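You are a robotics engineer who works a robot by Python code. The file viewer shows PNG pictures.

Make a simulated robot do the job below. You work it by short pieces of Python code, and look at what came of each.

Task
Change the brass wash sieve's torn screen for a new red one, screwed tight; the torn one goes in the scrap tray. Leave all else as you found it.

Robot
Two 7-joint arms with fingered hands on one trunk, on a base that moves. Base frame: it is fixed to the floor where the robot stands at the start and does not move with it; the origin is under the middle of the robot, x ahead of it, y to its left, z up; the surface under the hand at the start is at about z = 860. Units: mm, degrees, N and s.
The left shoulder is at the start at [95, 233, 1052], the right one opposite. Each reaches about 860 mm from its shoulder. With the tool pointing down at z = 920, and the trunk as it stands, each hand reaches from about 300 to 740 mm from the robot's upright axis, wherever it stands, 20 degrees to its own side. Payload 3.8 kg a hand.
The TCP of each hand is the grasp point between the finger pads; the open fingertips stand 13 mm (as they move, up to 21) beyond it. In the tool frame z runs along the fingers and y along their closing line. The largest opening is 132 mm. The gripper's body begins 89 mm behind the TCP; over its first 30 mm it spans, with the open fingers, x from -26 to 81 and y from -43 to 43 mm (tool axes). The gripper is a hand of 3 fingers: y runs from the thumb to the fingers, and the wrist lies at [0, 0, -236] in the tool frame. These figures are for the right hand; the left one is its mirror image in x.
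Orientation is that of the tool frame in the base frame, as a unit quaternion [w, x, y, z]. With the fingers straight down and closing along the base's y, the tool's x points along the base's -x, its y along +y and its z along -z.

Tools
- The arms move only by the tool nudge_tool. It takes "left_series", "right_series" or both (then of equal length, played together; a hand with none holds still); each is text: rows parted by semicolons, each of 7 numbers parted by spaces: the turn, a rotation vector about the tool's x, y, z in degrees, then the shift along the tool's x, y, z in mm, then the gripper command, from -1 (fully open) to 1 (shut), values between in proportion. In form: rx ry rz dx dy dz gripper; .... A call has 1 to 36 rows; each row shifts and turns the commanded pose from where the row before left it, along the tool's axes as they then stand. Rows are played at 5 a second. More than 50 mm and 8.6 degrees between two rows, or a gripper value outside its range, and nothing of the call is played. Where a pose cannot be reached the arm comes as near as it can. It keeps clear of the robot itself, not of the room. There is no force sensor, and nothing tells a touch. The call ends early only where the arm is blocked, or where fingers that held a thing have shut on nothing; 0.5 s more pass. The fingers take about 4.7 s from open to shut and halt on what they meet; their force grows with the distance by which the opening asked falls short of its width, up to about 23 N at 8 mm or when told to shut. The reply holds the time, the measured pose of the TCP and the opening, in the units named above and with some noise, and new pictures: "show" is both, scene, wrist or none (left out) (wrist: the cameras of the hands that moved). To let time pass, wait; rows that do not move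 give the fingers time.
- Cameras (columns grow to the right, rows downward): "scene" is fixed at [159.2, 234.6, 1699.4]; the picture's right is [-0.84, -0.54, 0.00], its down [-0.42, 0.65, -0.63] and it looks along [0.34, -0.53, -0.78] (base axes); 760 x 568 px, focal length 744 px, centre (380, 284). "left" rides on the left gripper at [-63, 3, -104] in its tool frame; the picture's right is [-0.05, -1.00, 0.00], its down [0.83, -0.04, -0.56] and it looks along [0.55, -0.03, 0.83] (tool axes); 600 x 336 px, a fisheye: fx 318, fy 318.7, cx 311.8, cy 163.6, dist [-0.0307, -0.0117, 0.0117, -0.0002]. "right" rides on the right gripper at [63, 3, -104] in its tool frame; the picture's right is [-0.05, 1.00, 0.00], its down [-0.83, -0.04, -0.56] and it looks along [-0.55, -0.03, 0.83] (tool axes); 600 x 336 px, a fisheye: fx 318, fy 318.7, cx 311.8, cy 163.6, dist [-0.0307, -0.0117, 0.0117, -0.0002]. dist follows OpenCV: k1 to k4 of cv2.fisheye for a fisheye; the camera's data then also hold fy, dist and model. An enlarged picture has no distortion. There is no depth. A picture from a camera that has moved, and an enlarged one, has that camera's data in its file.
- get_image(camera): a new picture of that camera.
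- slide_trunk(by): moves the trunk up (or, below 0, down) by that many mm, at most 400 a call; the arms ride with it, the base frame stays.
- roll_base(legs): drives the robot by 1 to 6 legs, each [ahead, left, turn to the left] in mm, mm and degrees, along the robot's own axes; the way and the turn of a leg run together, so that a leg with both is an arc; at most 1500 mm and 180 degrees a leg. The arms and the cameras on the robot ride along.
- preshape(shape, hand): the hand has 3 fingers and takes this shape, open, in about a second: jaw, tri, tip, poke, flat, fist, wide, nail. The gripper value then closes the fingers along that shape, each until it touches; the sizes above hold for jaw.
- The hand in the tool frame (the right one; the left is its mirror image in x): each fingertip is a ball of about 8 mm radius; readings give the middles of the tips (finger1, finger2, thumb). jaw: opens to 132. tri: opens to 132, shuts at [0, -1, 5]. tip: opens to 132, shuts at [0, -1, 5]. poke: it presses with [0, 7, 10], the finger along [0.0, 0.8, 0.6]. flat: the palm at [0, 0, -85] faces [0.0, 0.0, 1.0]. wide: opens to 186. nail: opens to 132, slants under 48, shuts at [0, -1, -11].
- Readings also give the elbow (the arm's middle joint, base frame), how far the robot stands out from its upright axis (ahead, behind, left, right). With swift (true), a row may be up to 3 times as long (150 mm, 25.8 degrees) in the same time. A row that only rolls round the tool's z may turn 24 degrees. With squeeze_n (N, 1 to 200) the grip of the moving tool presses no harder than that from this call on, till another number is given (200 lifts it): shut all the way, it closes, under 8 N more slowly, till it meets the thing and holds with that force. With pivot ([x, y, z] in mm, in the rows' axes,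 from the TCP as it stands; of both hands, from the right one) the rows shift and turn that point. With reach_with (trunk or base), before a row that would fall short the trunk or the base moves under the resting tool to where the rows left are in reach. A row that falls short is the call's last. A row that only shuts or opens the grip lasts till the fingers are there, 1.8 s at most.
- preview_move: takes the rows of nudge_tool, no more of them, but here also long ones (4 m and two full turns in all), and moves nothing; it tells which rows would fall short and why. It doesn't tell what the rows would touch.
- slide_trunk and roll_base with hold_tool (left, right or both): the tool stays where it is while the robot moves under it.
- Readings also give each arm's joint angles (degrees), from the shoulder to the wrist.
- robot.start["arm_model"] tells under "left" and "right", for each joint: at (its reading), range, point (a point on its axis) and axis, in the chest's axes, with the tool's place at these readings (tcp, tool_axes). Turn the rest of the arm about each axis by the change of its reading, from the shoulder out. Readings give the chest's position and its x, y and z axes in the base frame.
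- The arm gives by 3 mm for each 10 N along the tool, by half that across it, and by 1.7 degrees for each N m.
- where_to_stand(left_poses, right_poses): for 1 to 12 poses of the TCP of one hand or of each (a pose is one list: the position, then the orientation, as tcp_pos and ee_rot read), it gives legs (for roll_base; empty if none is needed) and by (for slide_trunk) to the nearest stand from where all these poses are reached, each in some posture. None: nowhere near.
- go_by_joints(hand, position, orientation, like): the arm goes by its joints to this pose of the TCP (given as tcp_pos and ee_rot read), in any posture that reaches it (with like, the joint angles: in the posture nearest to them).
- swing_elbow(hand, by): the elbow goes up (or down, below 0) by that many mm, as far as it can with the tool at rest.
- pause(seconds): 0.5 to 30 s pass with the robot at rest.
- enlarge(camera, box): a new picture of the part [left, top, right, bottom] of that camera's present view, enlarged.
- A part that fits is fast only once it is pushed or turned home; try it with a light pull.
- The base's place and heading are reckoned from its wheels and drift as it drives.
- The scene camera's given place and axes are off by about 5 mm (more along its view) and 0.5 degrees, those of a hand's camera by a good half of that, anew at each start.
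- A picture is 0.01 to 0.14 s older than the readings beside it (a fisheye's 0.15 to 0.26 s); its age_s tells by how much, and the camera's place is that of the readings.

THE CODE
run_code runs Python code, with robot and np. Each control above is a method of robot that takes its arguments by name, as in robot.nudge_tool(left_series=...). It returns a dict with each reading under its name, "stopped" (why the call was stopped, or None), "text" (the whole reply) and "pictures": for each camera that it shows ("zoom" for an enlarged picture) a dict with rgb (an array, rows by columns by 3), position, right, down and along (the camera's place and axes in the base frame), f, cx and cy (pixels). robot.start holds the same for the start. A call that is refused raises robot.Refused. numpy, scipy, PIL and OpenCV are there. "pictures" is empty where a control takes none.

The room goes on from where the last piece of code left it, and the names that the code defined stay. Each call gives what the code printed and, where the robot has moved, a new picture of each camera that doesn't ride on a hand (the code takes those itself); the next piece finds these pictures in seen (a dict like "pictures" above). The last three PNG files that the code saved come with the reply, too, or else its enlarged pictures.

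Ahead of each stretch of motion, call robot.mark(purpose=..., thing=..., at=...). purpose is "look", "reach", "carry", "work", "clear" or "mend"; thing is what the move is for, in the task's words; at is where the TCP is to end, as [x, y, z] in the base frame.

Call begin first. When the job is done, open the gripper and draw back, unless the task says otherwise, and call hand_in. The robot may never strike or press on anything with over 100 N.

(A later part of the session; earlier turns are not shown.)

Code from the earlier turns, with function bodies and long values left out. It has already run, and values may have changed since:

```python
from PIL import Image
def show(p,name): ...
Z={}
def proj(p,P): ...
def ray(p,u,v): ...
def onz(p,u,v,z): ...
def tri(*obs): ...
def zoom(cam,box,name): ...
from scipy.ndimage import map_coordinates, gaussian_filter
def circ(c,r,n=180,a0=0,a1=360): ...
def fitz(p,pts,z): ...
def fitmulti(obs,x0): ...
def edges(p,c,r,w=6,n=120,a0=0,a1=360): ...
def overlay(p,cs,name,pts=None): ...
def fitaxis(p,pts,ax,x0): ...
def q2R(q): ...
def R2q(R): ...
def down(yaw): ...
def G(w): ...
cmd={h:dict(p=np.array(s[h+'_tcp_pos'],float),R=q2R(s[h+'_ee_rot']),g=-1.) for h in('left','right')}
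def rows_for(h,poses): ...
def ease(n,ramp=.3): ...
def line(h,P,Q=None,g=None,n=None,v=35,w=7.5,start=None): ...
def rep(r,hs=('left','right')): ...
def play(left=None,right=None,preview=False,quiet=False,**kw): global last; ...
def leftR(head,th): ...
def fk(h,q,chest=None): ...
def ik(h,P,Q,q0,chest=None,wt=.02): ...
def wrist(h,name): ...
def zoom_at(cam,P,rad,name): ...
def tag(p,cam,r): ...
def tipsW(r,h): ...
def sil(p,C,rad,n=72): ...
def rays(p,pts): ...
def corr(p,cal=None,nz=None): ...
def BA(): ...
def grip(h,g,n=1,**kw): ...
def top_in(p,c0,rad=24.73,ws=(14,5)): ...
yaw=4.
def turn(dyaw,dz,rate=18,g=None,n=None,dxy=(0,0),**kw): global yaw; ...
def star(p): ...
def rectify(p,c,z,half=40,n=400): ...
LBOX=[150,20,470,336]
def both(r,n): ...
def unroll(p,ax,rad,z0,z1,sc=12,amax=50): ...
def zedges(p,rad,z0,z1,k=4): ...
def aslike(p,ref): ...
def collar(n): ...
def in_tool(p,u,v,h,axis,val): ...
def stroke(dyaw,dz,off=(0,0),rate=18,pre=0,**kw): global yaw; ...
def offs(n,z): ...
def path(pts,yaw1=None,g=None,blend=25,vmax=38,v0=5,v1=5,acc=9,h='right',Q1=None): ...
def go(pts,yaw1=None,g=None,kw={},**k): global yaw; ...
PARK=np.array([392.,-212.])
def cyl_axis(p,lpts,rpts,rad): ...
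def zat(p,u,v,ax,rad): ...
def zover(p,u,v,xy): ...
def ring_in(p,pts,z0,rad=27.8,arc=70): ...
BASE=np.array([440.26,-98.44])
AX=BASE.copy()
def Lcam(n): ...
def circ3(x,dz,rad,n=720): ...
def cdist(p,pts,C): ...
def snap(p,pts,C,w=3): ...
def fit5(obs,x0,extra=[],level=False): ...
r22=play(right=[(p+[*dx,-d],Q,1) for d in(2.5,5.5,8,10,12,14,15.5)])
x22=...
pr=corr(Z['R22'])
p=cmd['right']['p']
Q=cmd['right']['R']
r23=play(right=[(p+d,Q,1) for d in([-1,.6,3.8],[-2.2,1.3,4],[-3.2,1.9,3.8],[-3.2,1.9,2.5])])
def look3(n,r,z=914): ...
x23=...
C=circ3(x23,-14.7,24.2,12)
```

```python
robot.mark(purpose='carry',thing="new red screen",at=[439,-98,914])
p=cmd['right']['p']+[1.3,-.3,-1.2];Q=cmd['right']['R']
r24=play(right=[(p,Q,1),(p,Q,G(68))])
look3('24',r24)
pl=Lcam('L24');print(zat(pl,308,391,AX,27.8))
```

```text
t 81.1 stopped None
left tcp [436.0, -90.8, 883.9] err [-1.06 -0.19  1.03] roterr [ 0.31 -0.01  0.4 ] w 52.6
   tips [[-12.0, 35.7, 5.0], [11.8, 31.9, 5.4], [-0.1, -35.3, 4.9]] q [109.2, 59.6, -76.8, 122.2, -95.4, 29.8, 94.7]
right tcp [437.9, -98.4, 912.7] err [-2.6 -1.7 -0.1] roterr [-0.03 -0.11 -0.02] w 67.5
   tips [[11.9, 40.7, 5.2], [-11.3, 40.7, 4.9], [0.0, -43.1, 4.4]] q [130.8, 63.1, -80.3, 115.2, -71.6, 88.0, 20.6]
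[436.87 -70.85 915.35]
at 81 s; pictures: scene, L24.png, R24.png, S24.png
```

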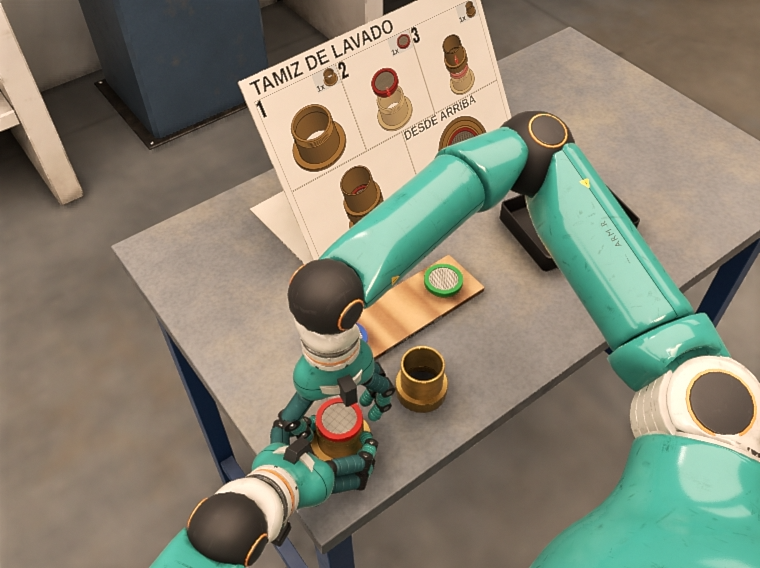

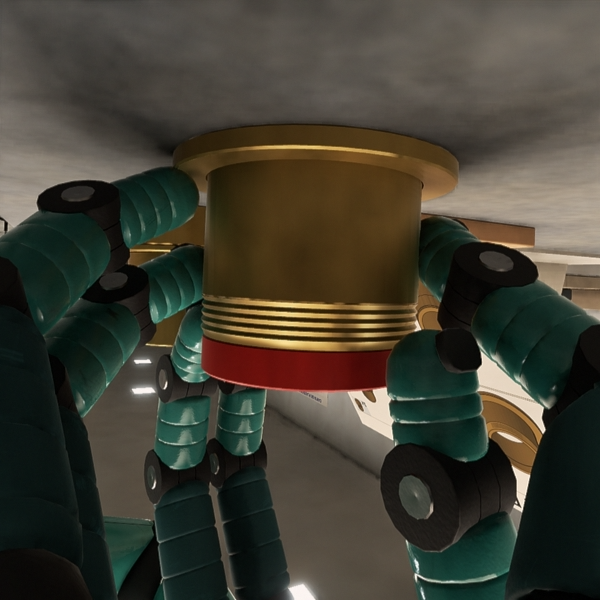

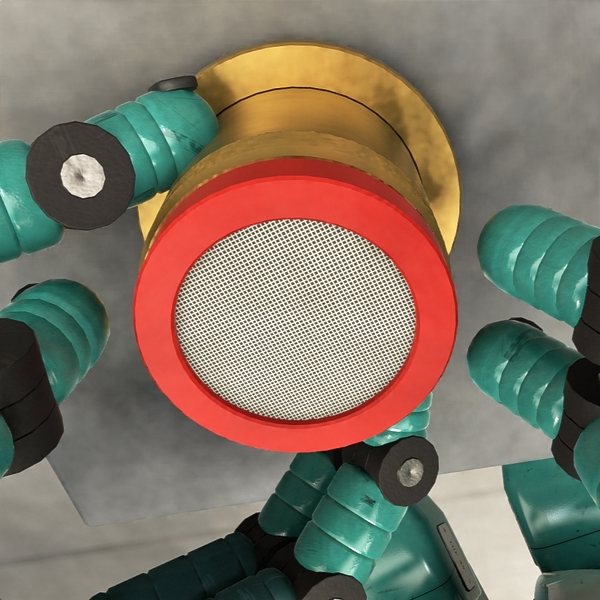

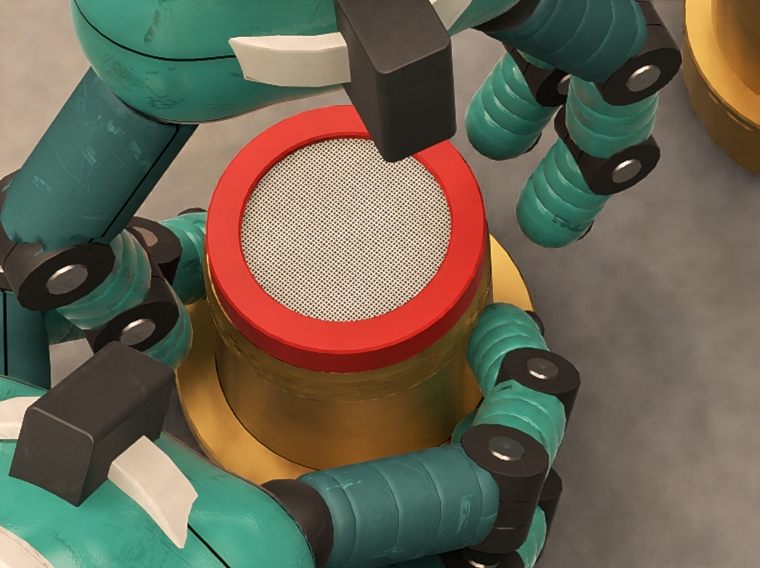

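```python
ps=corr(Z['S15']);c,rr,e=fitz(ps,[(477,102),(560,33),(643,102),(560,172)],923.5);pts=edges(ps,c,rr,3);cT=fitz(ps,pts,923.5);print('top inner',cT)
def go2(pts,yaw1,hold0=3,hold1=0,g=None,kw={},**k):
    global yaw
    n=int(np.ceil(abs(yaw1-yaw)/8.2/.85))+hold0+hold1
    for vm in np.arange(38,3,-.5):
        P=path(pts,None,g,vmax=vm,**k)
        if len(P)>=n: break
    e=np.r_[np.zeros(hold0),ease(len(P)-hold0-hold1,.15),np.ones(hold1)]
    P=[(a,down(yaw+(yaw1-yaw)*t),c) for (a,b,c),t in zip(P,e)]
    if kw.get('dry'):
        for (a,b,c),t in zip(P,e): print(a,round(yaw+(yaw1-yaw)*t))
        return
    r=play(right=P,**kw)
    if not kw.get('preview'): yaw=yaw1
    return r
p=cmd['right']['p'];T=cT[0][:2]+[-.8,-.4]+[1.8,1.2]
W=[[p[0],p[1],955],[*T,958],[*T,916]]
go2(W,260,hold0=5,blend=16,kw=dict(dry=True))
robot.mark(purpose='reach',thing="wash sieve's screw top",at=[392,-213,916])
r25=go2(W,260,hold0=5,blend=16)
tag(zoom_at('right',[*PARK,895],75,'R25'),'right',r25);print(top_in(Z['R25'],cT[0],ws=(12,3)))
tag(zoom('scene',[350,300,490,430],'S25'),'scene',r25);
```

```text
top inner (array([ 392.27, -212.05,  923.5 ]), np.float64(24.580506144924318), np.float64(0.16052542664590272))
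[440.5  -96.7  918.99] 150
[440.5  -96.7  928.37] 150
[440.5  -96.7  938.09] 150
[439.88 -98.2  947.59] 150
[ 437.24 -104.61  954.05] 150
[ 433.59 -113.45  955.44] 152
[ 429.89 -122.43  955.67] 157
[ 426.19 -131.42  955.91] 165
[ 422.48 -140.4   956.14] 173
[ 418.78 -149.39  956.38] 181
[ 415.07 -158.37  956.62] 189
[ 411.37 -167.35  956.85] 197
[ 407.66 -176.34  957.09] 205
[ 403.96 -185.32  957.32] 213
[ 400.26 -194.31  957.56] 221
[ 396.59 -203.21  956.69] 229
[ 393.88 -209.77  950.47] 237
[ 393.27 -211.25  940.96] 245
[ 393.27 -211.25  931.24] 253
[ 393.27 -211.25  922.  ] 258
[ 393.27 -211.25  916.  ] 260
t 85.7 stopped None
left tcp [436.0, -90.8, 883.9] err [-1.06 -0.19  1.03] roterr [ 0.31 -0.01  0.4 ] w 52.6
   tips [[-12.0, 35.7, 5.0], [11.8, 31.9, 5.4], [-0.1, -35.3, 4.9]] q [109.3, 59.6, -76.7, 122.2, -95.3, 29.8, 94.7]
right tcp [390.6, -211.6, 915.9] err [-2.67 -0.35 -0.1 ] roterr [-0.03 -0.32  0.18] w 67.5
   tips [[11.9, 40.7, 5.2], [-11.3, 40.7, 4.9], [0.0, -43.1, 4.4]] q [118.0, 85.7, -65.9, 130.4, -70.4, 93.4, -96.8]
(array([ 390.14, -211.06,  925.14]), 0.1756729169736868)
at 86 s; pictures: scene, R25.png, S25.png
```

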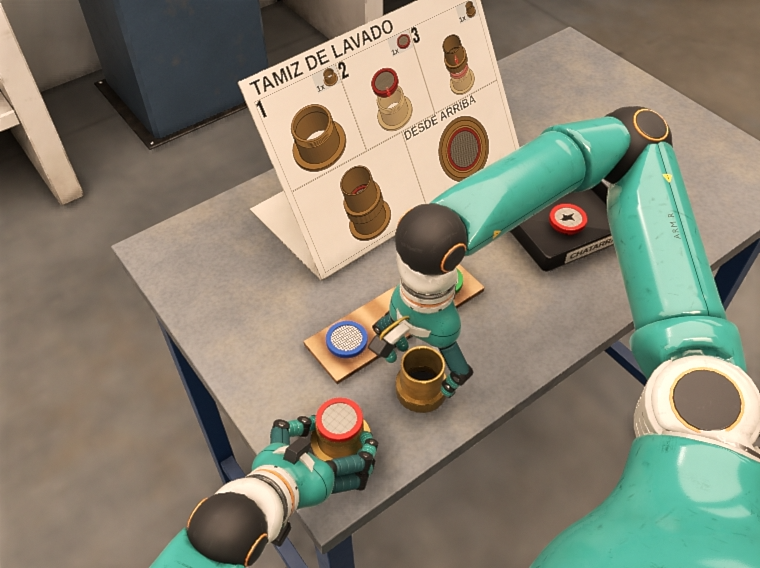

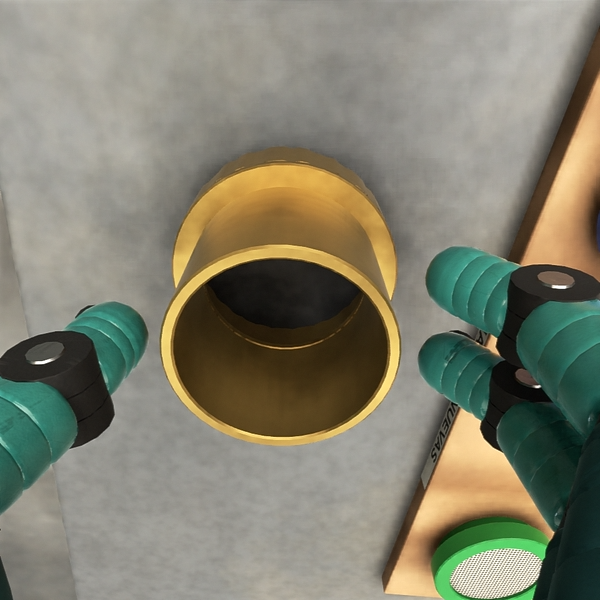

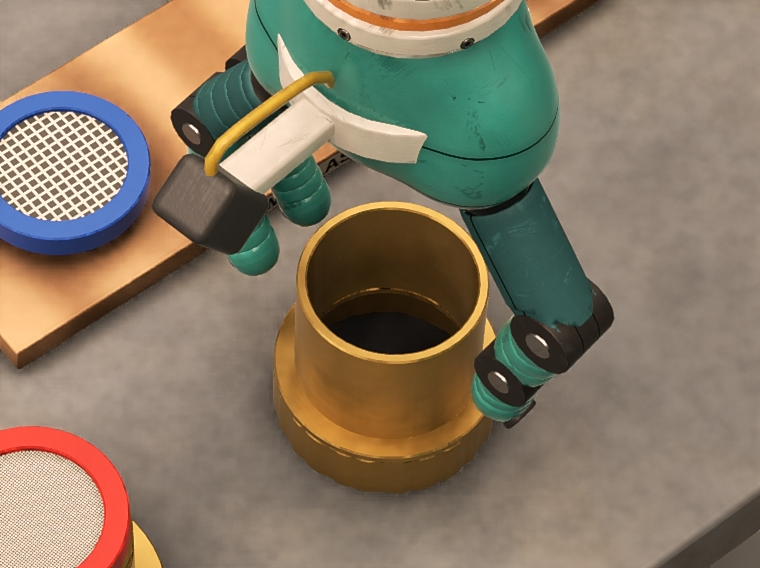

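```python
r=grip('right',1,squeeze_n=200)
if 43<r['right_gripper_width']<52:
    robot.mark(purpose='carry',thing="wash sieve's screw top",at=[440,-99,959])
    p=cmd['right']['p'];T=np.array([441.6,-98.2])
    r26=go2([[p[0],p[1],992],[*T,992],[*T,974]],330,hold0=2,hold1=1,blend=20,v0=4,v1=4)
    tag(zoom('left',LBOX,'L26'),'left',r26);tag(zoom_at('right',[*AX,945],75,'R26'),'right',r26);tag(zoom('scene',[280,350,400,475],'S26'),'scene',r26)
```

```text
t 87.3 stopped None
left tcp [436.0, -90.8, 883.9] err [-1.06 -0.19  1.03] roterr [ 0.31 -0.01  0.4 ] w 52.6
   tips [[-12.0, 35.7, 5.0], [11.8, 31.9, 5.4], [-0.1, -35.3, 4.9]] q [109.3, 59.6, -76.7, 122.2, -95.3, 29.8, 94.7]
right tcp [390.4, -211.7, 915.7] err [-2.87 -0.45 -0.3 ] roterr [-0.03 -0.32  0.18] w 46.9
   tips [[12.2, 30.1, 5.6], [-11.5, 30.8, 5.1], [0.2, -32.5, 3.3]] q [118.0, 85.7, -65.9, 130.5, -70.4, 93.4, -96.7]
t 90.5 stopped None
left tcp [436.0, -90.8, 883.9] err [-1.06 -0.19  1.03] roterr [ 0.31 -0.01  0.4 ] w 52.6
   tips [[-12.0, 35.7, 5.0], [11.8, 31.9, 5.4], [-0.1, -35.3, 4.9]] q [109.1, 59.6, -76.8, 122.1, -95.4, 29.7, 94.6]
right tcp [440.2, -98.6, 975.2] err [-1.4 -0.4  1.2] roterr [-0.11  0.03  0.34] w 46.6
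   tips [[12.2, 30.1, 5.6], [-11.5, 30.8, 5.1], [0.2, -32.5, 3.3]] q [124.5, 59.9, -61.1, 110.0, -70.7, 104.0, -158.2]
at 91 s; pictures: scene, L26.png, R26.png, S26.png
```

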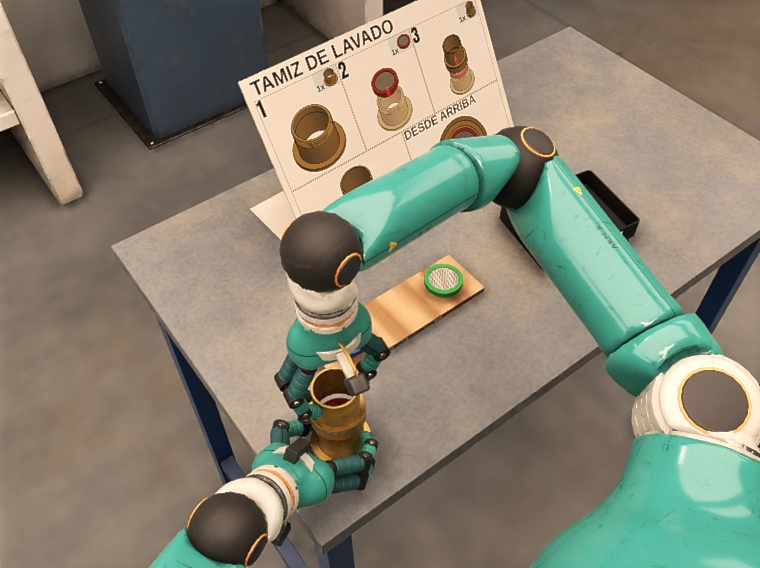

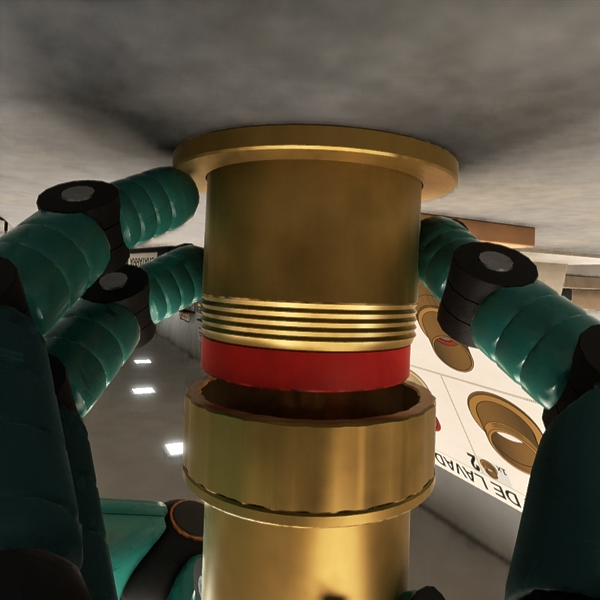

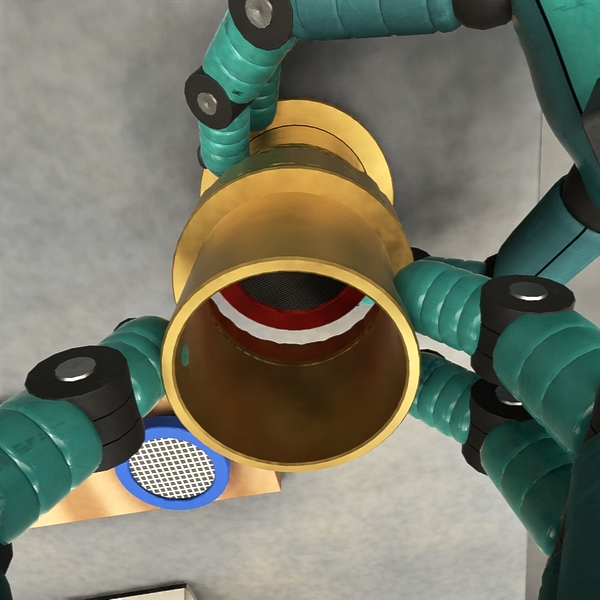

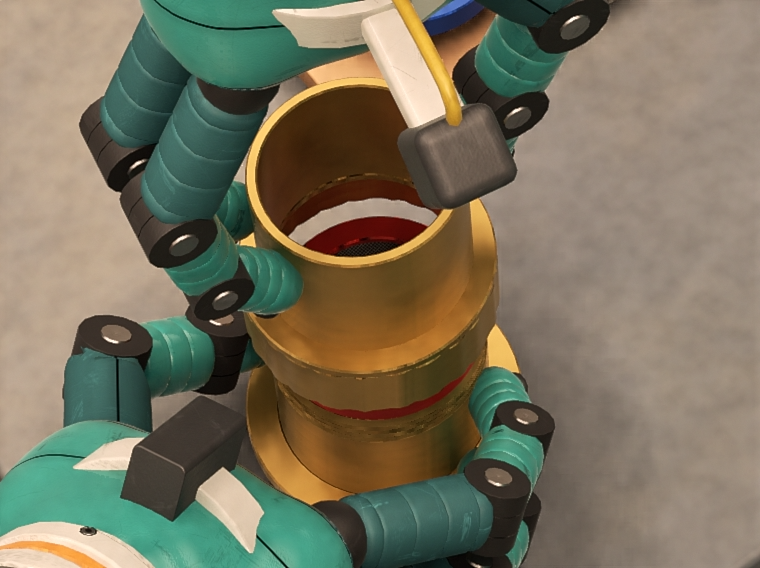

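```python
ref=fit5([(Lcam('L6'),(0,33.0),[(190,397),(240,414),(300,420),(360,417),(410,407)]),
 (corr(Z['S6']),(42,24.7),[(352,163),(375,118),(425,102),(375,207),(425,223),(470,209)])],[439,-98.5,920,0,0],level=True)
x26=fit5([(Lcam('L26'),(0,33.0),[(195,496),(245,520),(310,527),(370,524),(420,507)]),
 (corr(Z['S26']),(0,33.0),[(497,255),(483,207),(470,325),(420,362),(360,372),(300,359),(262,330)]),
 (corr(Z['S26']),(42,24.7),[(256,172),(285,111),(355,86),(285,229),(355,256),(420,235)])],[*BASE,941,0,0])
print('collar bottom',circ3(x26,-21,1).mean(0))
def lr(n,v,u0,u1):
    im=gaussian_filter(Z[n]['rgb'].astype(float),(1,.7,0));out=[]
    for u in(u0,u1):
        g=np.linalg.norm(np.gradient(im[v,u-5:u+6],axis=0),axis=1);i=int(np.clip(g.argmax(),1,9));out.append(u-5+i+.5*(g[i-1]-g[i+1])/(g[i-1]-2*g[i]+g[i+1]))
    p=Lcam(n);d=rays(p,np.array([[out[0],v],[out[1],v]]))[:,:2];d/=np.linalg.norm(d,axis=1)[:,None];m=d.sum(0);m/=np.linalg.norm(m);t=(BASE[1]-p['position'][1])/m[1]
    return np.round(out,1),'x',round(p['position'][0]+t*m[0],2),'r',round(t*np.sqrt(1-(m@d[0])**2),2)
print(lr('L26',560,202,409),lr('L26',450,183,436),lr('L26',360,201,411))
print(lr('L11',470,202,408),lr('L11',375,183,435),lr('L14',360,203,413),lr('L26',205,206,422))
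```

```text
[439.02 -98.44 919.92   0.    -0.  ] rms 0.21
[440.93 -97.7  940.88   0.83   0.92] rms 0.28
collar bottom [440.59 -97.39 919.89]
(array([201.8, 409.1]), 'x', np.float64(441.71), 'r', np.float64(27.62)) (array([183. , 434.3]), 'x', np.float64(441.31), 'r', np.float64(33.31)) (array([200.1, 409.3]), 'x', np.float64(439.36), 'r', np.float64(28.11))
(array([204.1, 404.7]), 'x', np.float64(440.47), 'r', np.float64(26.87)) (array([181.2, 432.9]), 'x', np.float64(440.11), 'r', np.float64(33.46)) (array([202. , 411.2]), 'x', np.float64(439.87), 'r', np.float64(28.11)) (array([205.8, 420.3]), 'x', np.float64(439.91), 'r', np.float64(29.02))
at 91 s; pictures: none, as the robot has not moved
```

```python
p=cmd['right']['p'];Q=cmd['right']['R'];dx=np.array([-.9,-1.0])
r27=play(right=[(p+[*dx,-d],Q,1) for d in(1.5,3.5,6.5,10,13,15,17)])
tag(zoom('left',LBOX,'L27'),'left',r27);tag(zoom_at('right',[*AX,930],75,'R27'),'right',r27);tag(zoom('scene',[280,350,400,475],'S27'),'scene',r27)
collar('L27')
```

```text
t 92.1 stopped None
left tcp [436.2, -91.0, 884.1] err [-0.86 -0.39  1.23] roterr [0.3  0.14 0.33] w 52.6
   tips [[-12.0, 35.7, 5.0], [11.8, 31.9, 5.4], [-0.1, -35.3, 4.9]] q [109.1, 59.5, -76.8, 122.0, -95.3, 29.7, 94.6]
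right tcp [439.0, -99.1, 958.2] err [-1.7  0.1  1.2] roterr [0.14 0.08 0.34] w 46.6
   tips [[12.2, 30.1, 5.6], [-11.5, 30.8, 5.1], [0.2, -32.5, 3.3]] q [122.5, 60.2, -61.5, 111.9, -72.2, 102.5, -157.7]
L27 collar [(924.0, 10.5), (923.58, -13.6), (921.5, -5.7), (921.0, 3.4)] low [(895.92, -6.3), (895.42, 6.1)] flange [(867.75, 4.3), (865.75, 18.2), (865.0, -21.3)]
at 92 s; pictures: scene, L27.png, R27.png, S27.png
```

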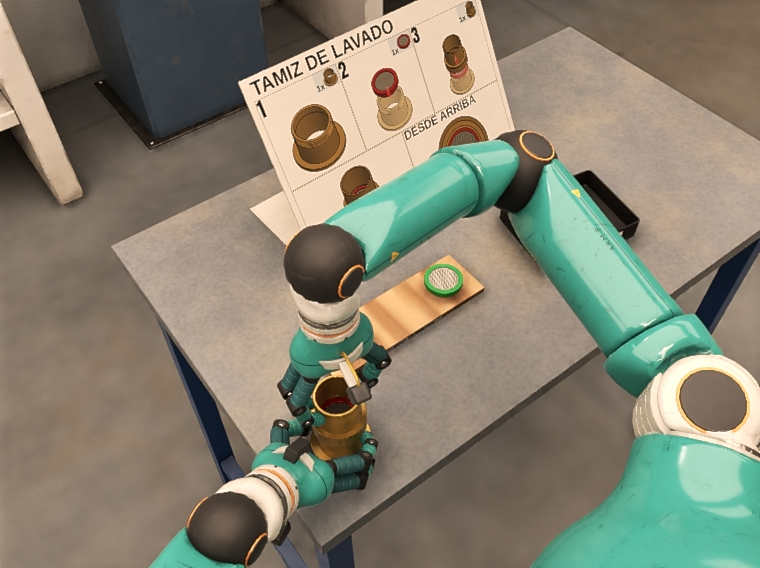

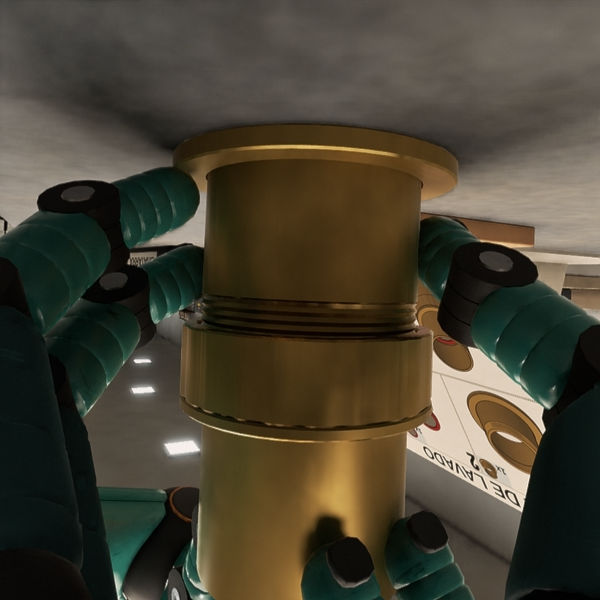

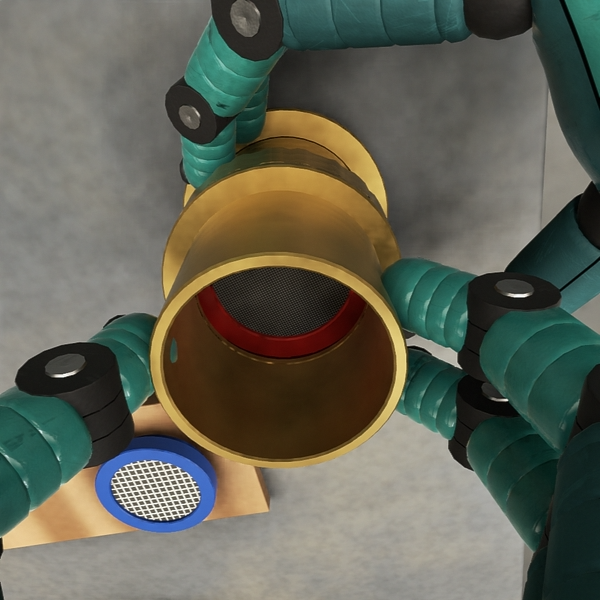

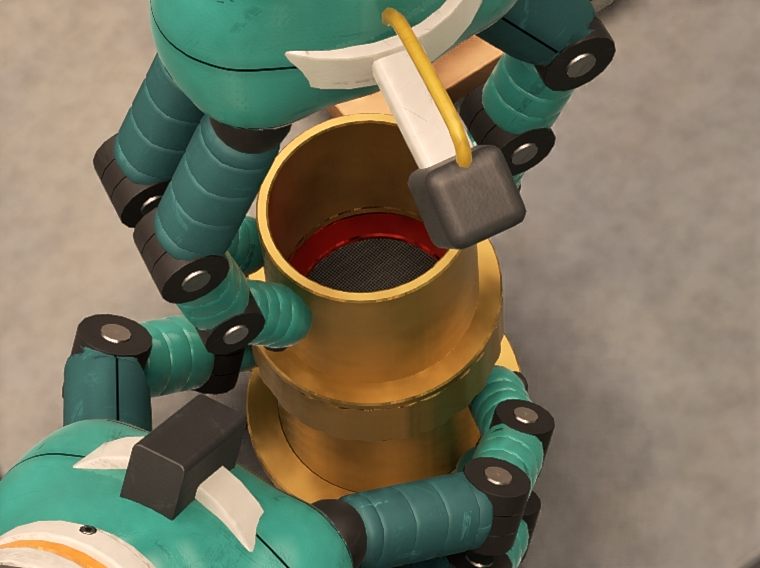

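```python
robot.mark(purpose='work',thing="wash sieve's screw top (screw tight)",at=[440,-99,952])
def stroke2(dyaw,dz,dxy=(0,0),rate=18,pre=0,**kw):
    global yaw
    n=int(np.ceil(abs(dyaw)/rate))+2;p=cmd['right']['p'];g=cmd['right']['g']
    poses=[(p+[dxy[0]*t,dxy[1]*t,dz*t+pre*min(1,(i+1)/2)],down(yaw+dyaw*t),g) for i,t in enumerate(ease(n,min(.5,2/n)))]
    r=play(right=poses,**kw);yaw+=dyaw;return r
r28=stroke2(-170,-.9,(.6,.5),pre=-2,rate=15)
both(r28,'28');collar('L28');print(lr('L28',375,183,435),lr('L28',205,206,422))
```

```text
t 95.3 stopped None
left tcp [436.2, -91.0, 884.1] err [-0.86 -0.39  1.23] roterr [0.3  0.14 0.33] w 52.6
   tips [[-12.0, 35.7, 5.0], [11.8, 31.9, 5.4], [-0.1, -35.3, 4.9]] q [109.1, 59.5, -76.8, 122.0, -95.2, 29.7, 94.5]
right tcp [440.3, -99.1, 957.9] err [-1.  -0.4  3.8] roterr [ 0.03 -0.47  0.19] w 46.8
   tips [[12.2, 30.1, 5.6], [-11.5, 30.8, 5.1], [0.2, -32.5, 3.3]] q [135.6, 63.8, -79.2, 112.2, -67.0, 91.6, 8.5]
L28 collar [(922.92, 13.2), (922.5, -15.2), (920.42, -7.2), (919.92, 4.2)] low [(899.75, 5.0), (895.5, 7.0)] flange [(865.75, 18.2), (865.0, -22.3), (860.67, 5.9)]
(array([179.9, 430.8]), 'x', np.float64(439.67), 'r', np.float64(33.35)) (array([205.9, 420.1]), 'x', np.float64(439.89), 'r', np.float64(28.97))
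at 95 s; pictures: scene, L28.png, R28.png
```

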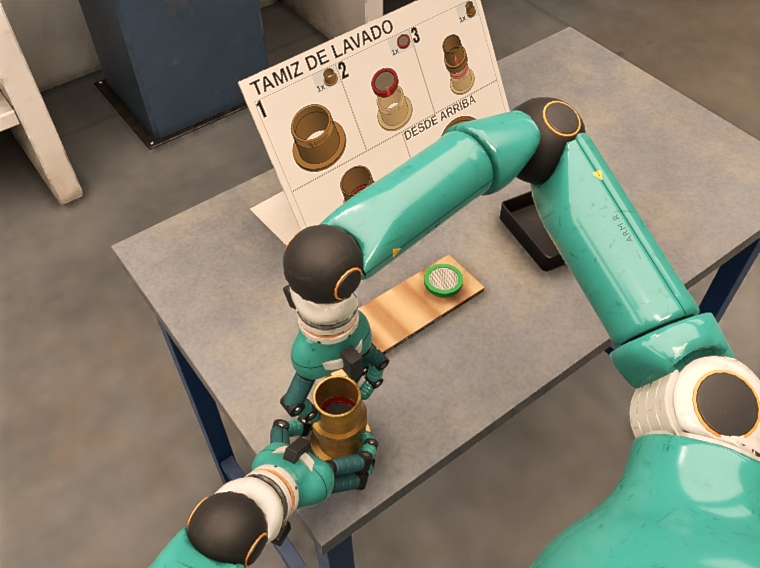

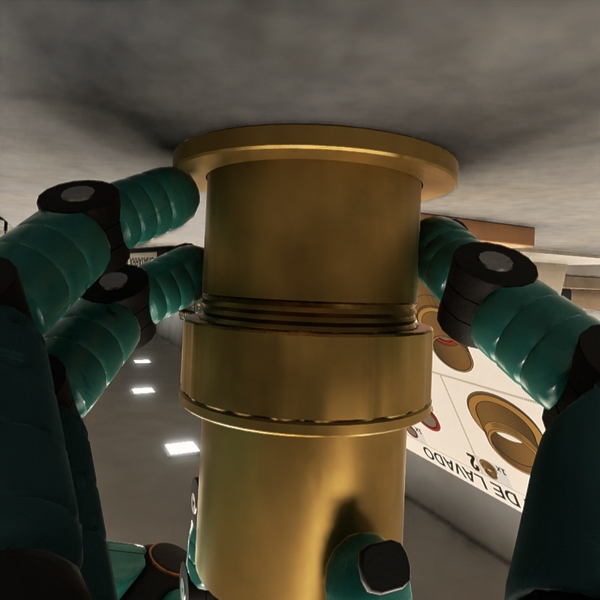

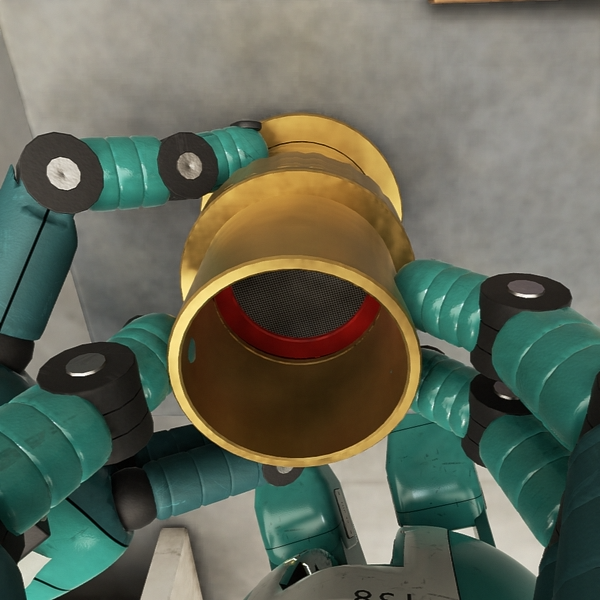

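```python
r29=stroke2(-158,-.2,(.4,0));both(r29,'29');collar('L29')
def regrip(dz,dxy):
    grip('right',G(62),quiet=True)
    turn(331-yaw,dz,rate=23,dxy=dxy,quiet=True)
    return grip('right',1)
r=regrip(1.0,(-.6,-.2))
r30=stroke2(-329,-2.3,(.6,.2));both(r30,'30');collar('L30');print(lr('L30',360,181,432),lr('L30',205,206,422))
Image.fromarray(np.hstack([rectify(Z[n],AX,913,half=28,n=500) for n in('R29','R30')])).save('rect.png')
```

```text
t 97.8 stopped None
left tcp [436.2, -91.0, 884.1] err [-0.86 -0.39  1.23] roterr [0.3  0.14 0.33] w 52.6
   tips [[-12.0, 35.7, 5.0], [11.8, 31.9, 5.4], [-0.1, -35.3, 4.9]] q [109.2, 59.6, -76.8, 122.0, -95.2, 29.8, 94.5]
right tcp [438.5, -100.3, 956.4] err [-3.2 -1.6  2.5] roterr [ 0.12 -0.11  0.29] w 46.8
   tips [[12.2, 30.1, 5.6], [-11.5, 30.8, 5.1], [0.2, -32.5, 3.3]] q [151.8, 63.9, -100.4, 112.3, -59.5, 80.2, 160.5]
L29 collar [(922.0, 2.3), (921.5, -3.7), (919.5, -6.3), (918.58, 3.7)] low [(901.17, -5.6), (895.5, 6.9)] flange [(865.67, 18.1), (865.0, -22.2), (860.67, 5.8)]
t 104.0 stopped None
left tcp [436.2, -91.0, 884.1] err [-0.86 -0.39  1.23] roterr [0.19 0.17 0.22] w 52.6
   tips [[-12.0, 35.7, 5.0], [11.8, 31.9, 5.4], [-0.1, -35.3, 4.9]] q [109.2, 59.6, -76.8, 122.1, -95.1, 29.8, 94.5]
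right tcp [439.1, -100.3, 954.7] err [-2.  -1.4 -0.2] roterr [-0.2 -0.3  0.4] w 47.7
   tips [[12.4, 31.5, 5.0], [-11.7, 30.5, 4.7], [0.1, -31.5, 4.2]] q [121.8, 60.0, -61.0, 112.3, -73.0, 102.8, -158.4]
t 108.6 stopped None
left tcp [436.2, -91.0, 884.0] err [-0.86 -0.39  1.13] roterr [0.19 0.17 0.22] w 52.6
   tips [[-12.0, 35.7, 5.0], [11.8, 31.9, 5.4], [-0.1, -35.3, 4.9]] q [109.3, 59.6, -76.7, 122.1, -95.0, 29.9, 94.5]
right tcp [441.2, -99.9, 952.3] err [-0.5 -1.2 -0.3] roterr [ 0.    0.   -0.05] w 47.1
   tips [[12.2, 30.7, 4.8], [-11.7, 30.5, 4.7], [0.1, -31.5, 4.2]] q [151.9, 63.8, -101.0, 112.4, -59.7, 79.7, 160.8]
L30 collar [(920.25, 3.5), (919.75, -4.5), (917.75, -4.5), (916.75, 5.0)] low [(899.42, -7.2), (895.5, 6.5)] flange [(865.75, 18.7), (865.0, -21.2), (860.75, 5.5)]
(array([180. , 432.4]), 'x', np.float64(439.73), 'r', np.float64(33.56)) (array([205.9, 420. ]), 'x', np.float64(439.88), 'r', np.float64(28.97))
at 109 s; pictures: scene, L30.png, R30.png, rect.png
```

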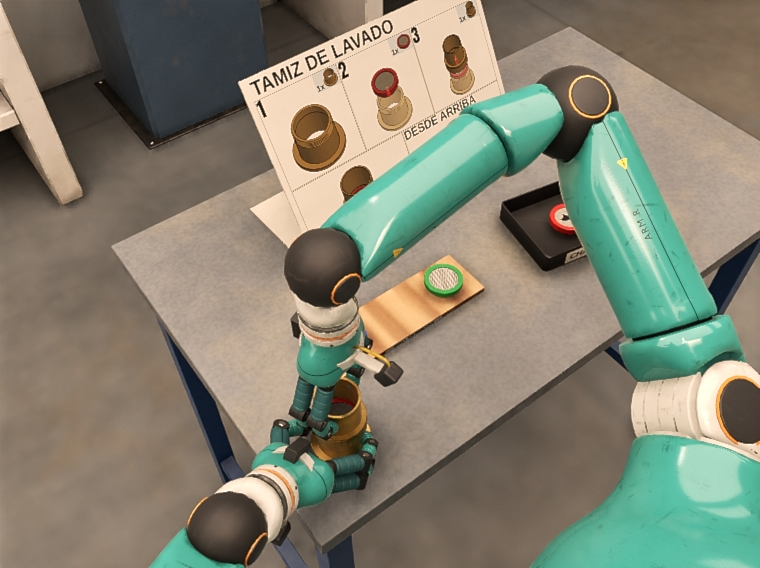

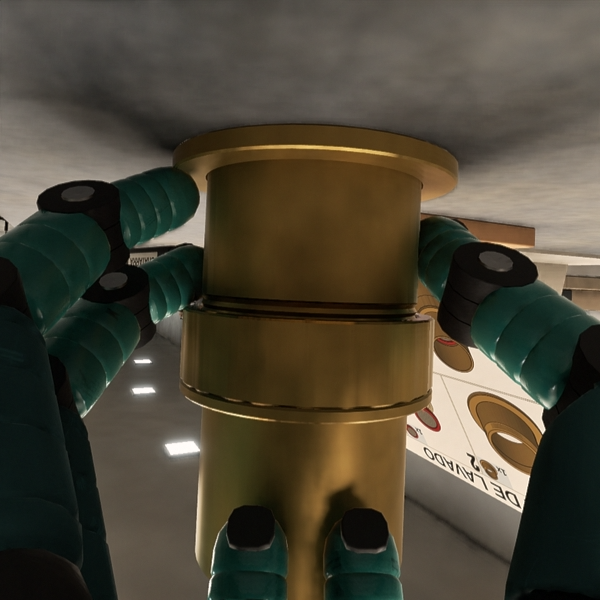

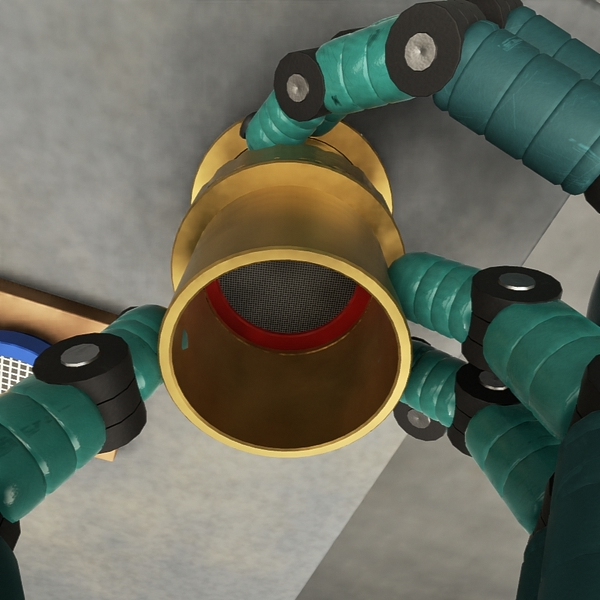

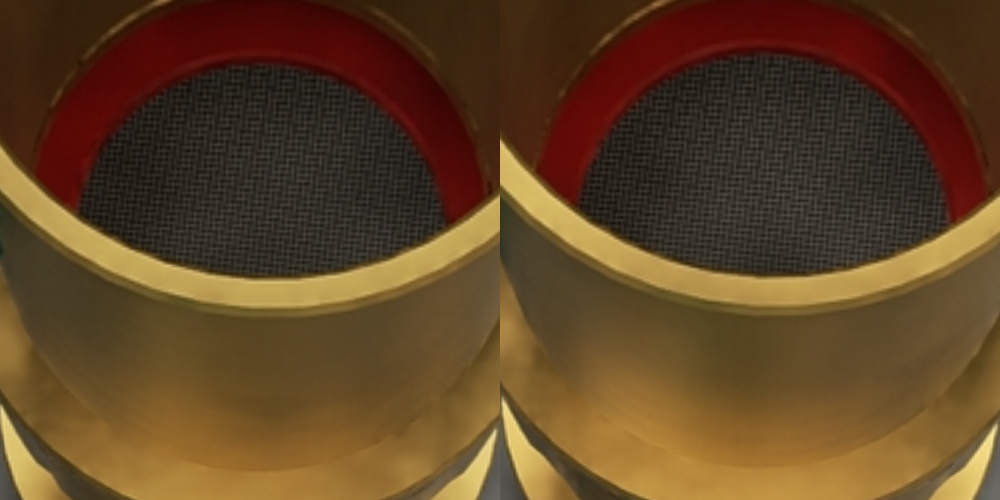

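```python
r=regrip(0.3,(-.6,.5))
r31=stroke2(-329,-2.0,(.2,0));both(r31,'31');collar('L31')
def meshang(name,r):
    z=tag(zoom_at('right',[*AX,913],26,name),'right',r)
    im=rectify(z,AX,913,half=22,n=880).astype(float);g=im.mean(2)
    m=((np.abs(im[...,0]-im[...,2])<25)).astype(float);m=gaussian_filter((gaussian_filter(m,6)>.9)*1.,8)
    g=(g-gaussian_filter(g,10))*m;F=np.abs(np.fft.fftshift(np.fft.fft2(g,(4096,4096))));Y,X=np.mgrid[-2048:2048,-2048:2048];F[np.hypot(X,Y)<150]=0
    i=np.unravel_index(F.argmax(),F.shape);return round(float(np.degrees(np.arctan2(-Y[i],X[i]))%90),1),round(float(4096/np.hypot(X[i],Y[i])*.05),2)
print(meshang('M31',r31))
```

```text
t 114.9 stopped None
left tcp [436.3, -90.9, 884.1] err [-0.76 -0.29  1.23] roterr [0.3  0.21 0.11] w 52.3
   tips [[-12.0, 35.7, 5.0], [11.8, 31.9, 5.4], [-0.1, -35.3, 4.9]] q [109.1, 59.6, -76.8, 122.0, -95.1, 29.8, 94.5]
right tcp [439.4, -99.7, 953.0] err [-1.7 -1.5  0.1] roterr [ 0.16 -0.28  0.15] w 47.2
   tips [[12.0, 31.1, 5.2], [-12.2, 30.6, 5.5], [0.4, -31.4, 3.7]] q [121.4, 60.1, -61.1, 112.5, -73.2, 102.4, -158.1]
t 119.4 stopped None
left tcp [436.7, -90.6, 885.1] err [-0.36  0.01  2.23] roterr [ 0.33  0.31 -0.04] w 52.4
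   tips [[-12.0, 35.7, 5.0], [12.3, 32.6, 4.8], [-0.1, -35.3, 4.9]] q [109.2, 59.7, -76.7, 122.1, -94.8, 29.8, 94.3]
right tcp [439.0, -99.3, 949.4] err [-2.3 -1.1 -1.5] roterr [-0.12  0.11 -0.17] w 47.0
   tips [[12.0, 31.1, 5.2], [-12.2, 30.6, 5.5], [0.4, -31.4, 3.7]] q [151.2, 63.8, -100.4, 112.7, -60.1, 79.8, 161.5]
L31 collar [(918.33, 3.4), (917.83, -5.2), (915.83, -4.6), (915.25, 2.7)] low [(897.58, -7.0), (895.42, 6.8)] flange [(865.67, 16.7), (864.92, -19.7), (860.58, 4.9)]
(83.4, 0.73)
at 119 s; pictures: scene, L31.png, R31.png, M31.png
```

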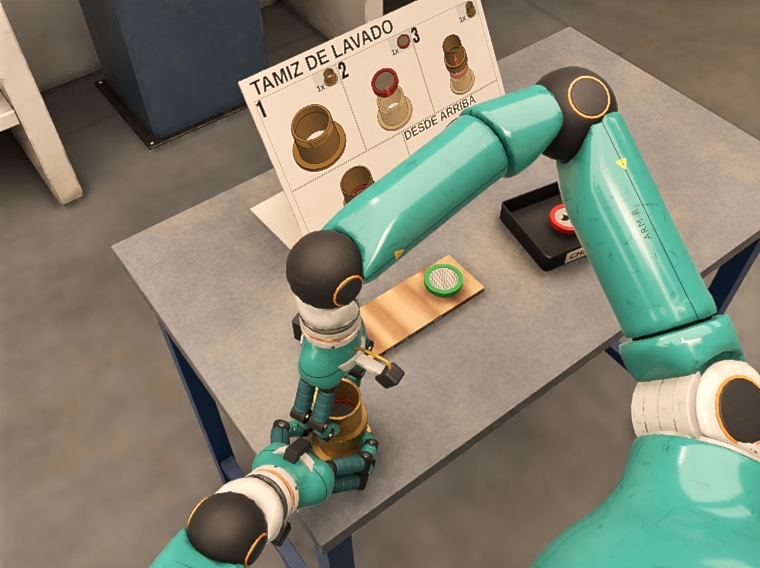

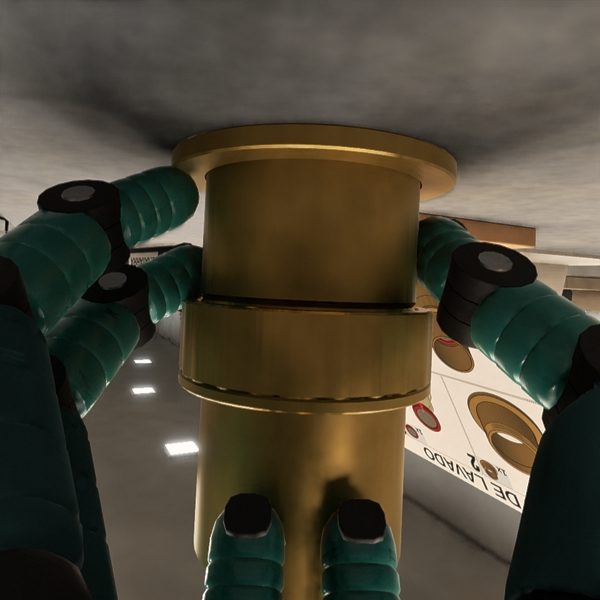

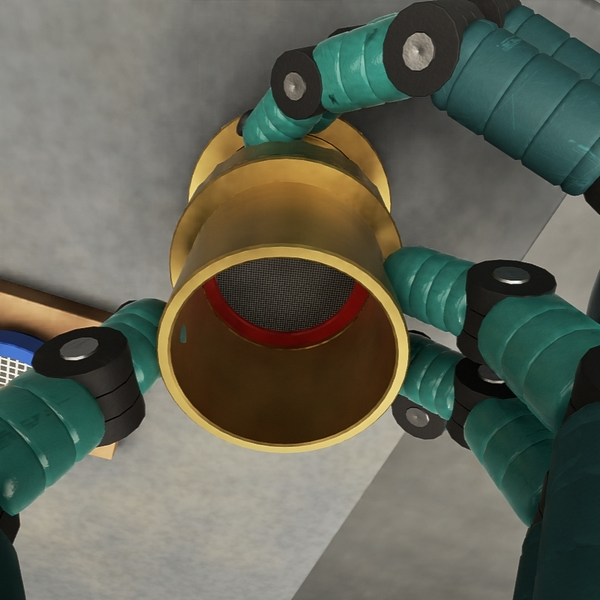

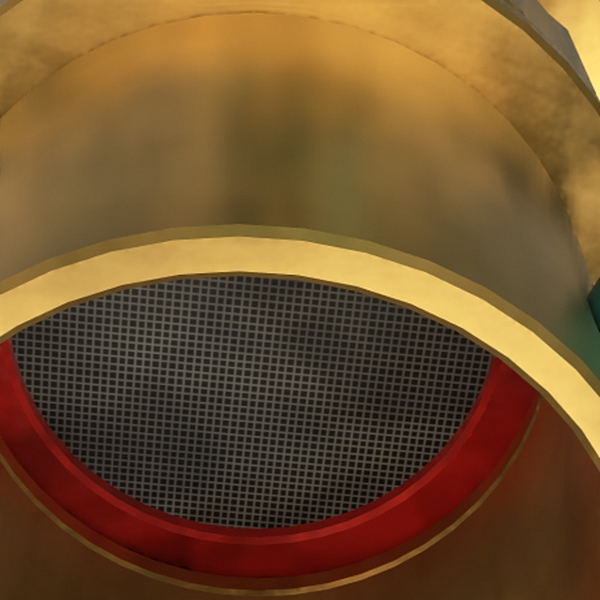

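```python
grip('right',G(62),quiet=True)
turn(165-yaw,0.5,rate=23,dxy=(0,.2),quiet=True)
r32=grip('right',1);both(r32,'32');print(meshang('M32',r32))
r33=stroke2(-105,-.5,rate=8);both(r33,'33');collar('L33');print(meshang('M33',r33))
Image.fromarray(np.vstack([unroll(aslike(Z[n],Z['L4']),AX,33,892,922)[0] for n in('L4','L32','L33')])).save('un.png')
```

```text
t 124.2 stopped None
left tcp [436.7, -90.6, 885.1] err [-0.36  0.01  2.23] roterr [ 0.33  0.31 -0.04] w 52.4
   tips [[-12.0, 35.7, 5.0], [12.3, 32.6, 4.8], [-0.1, -35.3, 4.9]] q [109.2, 59.6, -76.8, 122.1, -95.0, 29.8, 94.4]
right tcp [438.7, -98.7, 952.1] err [-2.6 -0.7  0.7] roterr [ 0.1  -0.13 -0.06] w 47.3
   tips [[11.9, 30.7, 4.7], [-11.7, 31.0, 4.8], [-0.1, -33.0, 3.0]] q [135.1, 63.8, -79.2, 112.8, -67.2, 91.2, 4.0]
(84.6, 0.74)
t 128.2 stopped None
left tcp [436.7, -90.6, 885.0] err [-0.36  0.01  2.13] roterr [ 0.33  0.31 -0.04] w 52.4
   tips [[-12.0, 35.7, 5.0], [12.3, 32.6, 4.8], [-0.1, -35.3, 4.9]] q [109.3, 59.7, -76.7, 122.1, -94.7, 29.8, 94.2]
right tcp [438.4, -99.1, 951.6] err [-2.9 -1.1  0.7] roterr [-0.21  0.14  0.1 ] w 46.9
   tips [[11.9, 30.7, 4.7], [-11.7, 31.0, 4.8], [-0.1, -33.0, 3.0]] q [144.3, 64.2, -91.2, 112.6, -63.3, 84.9, 105.7]
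L33 collar [(917.83, 17.4), (917.33, -20.8), (915.33, -5.4), (914.75, 6.6)] low [(897.0, -9.0), (895.5, 6.8)] flange [(865.75, 18.0), (865.08, -21.1), (860.75, 5.3)]
(84.0, 0.73)
at 128 s; pictures: scene, R33.png, M33.png, un.png
```

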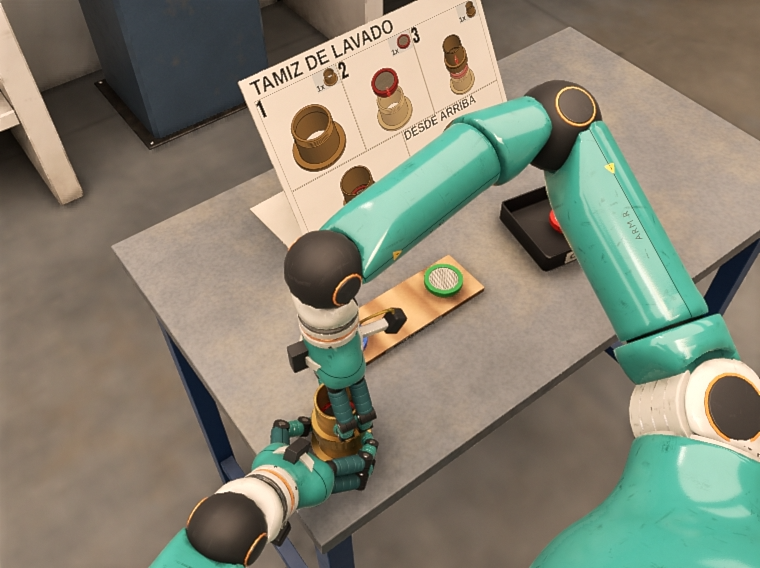

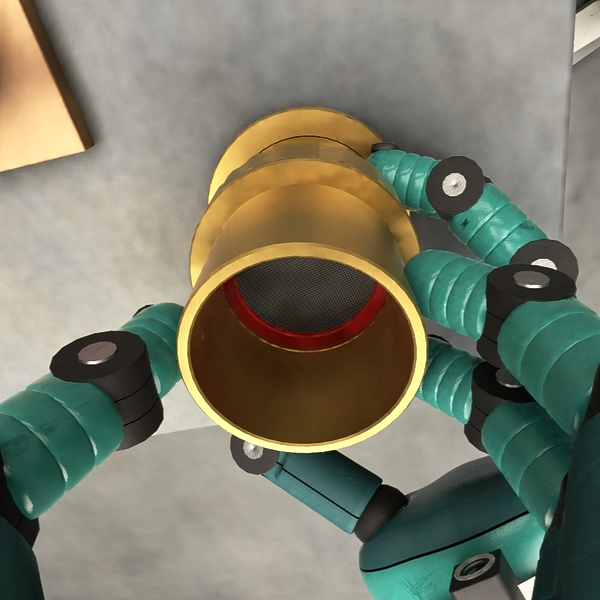

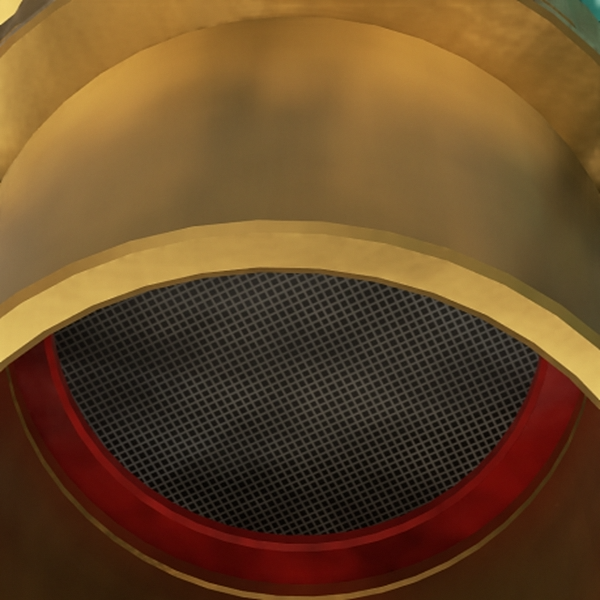

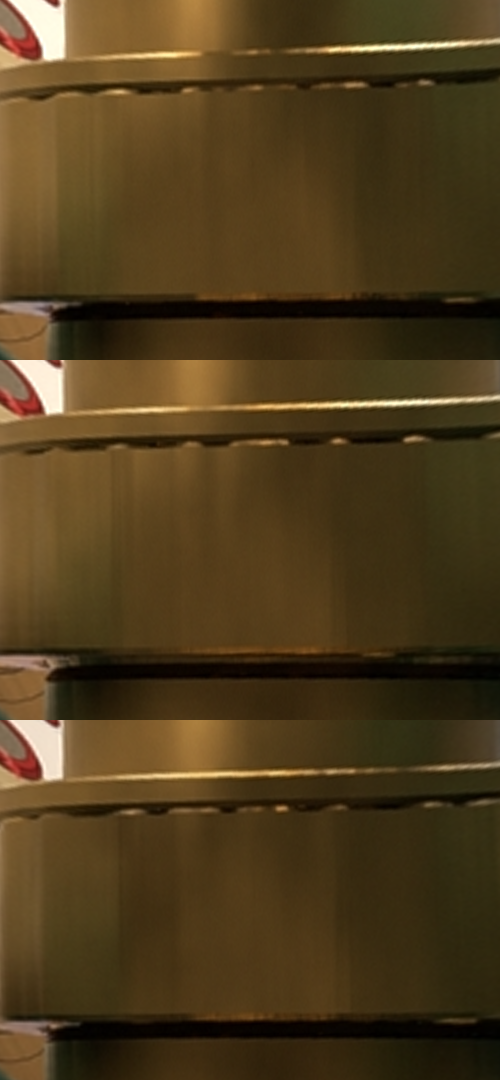

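```python
r34=stroke2(-20,0,rate=5);both(r34,'34');collar('L34');print(meshang('M34',r34))
Image.fromarray(np.vstack([unroll(aslike(Z[n],Z['L4']),AX,33,892,922)[0] for n in('L4','L33','L34')])).save('un.png')
```

```text
t 129.7 stopped None
left tcp [436.3, -90.8, 885.1] err [-0.76 -0.19  2.23] roterr [ 0.23  0.27 -0.29] w 52.4
   tips [[-12.0, 35.7, 5.0], [12.4, 32.1, 4.6], [-0.1, -35.3, 4.9]] q [109.3, 59.6, -76.7, 122.0, -94.1, 29.8, 93.4]
right tcp [438.2, -99.5, 951.5] err [-3.1 -1.5  0.6] roterr [-0.15  0.07  0.39] w 46.5
   tips [[11.9, 30.7, 4.7], [-11.7, 31.0, 4.8], [-0.1, -33.0, 3.0]] q [146.5, 64.2, -94.2, 112.6, -62.2, 83.2, 124.5]
L34 collar [(917.67, 18.2), (917.17, -20.8), (915.17, -4.9), (914.25, 3.1)] low [(896.83, -11.1), (895.5, 7.4)] flange [(865.75, 19.7), (865.08, -23.7), (860.75, 5.7)]
(82.0, 0.73)
at 130 s; pictures: scene, R34.png, M34.png, un.png
```

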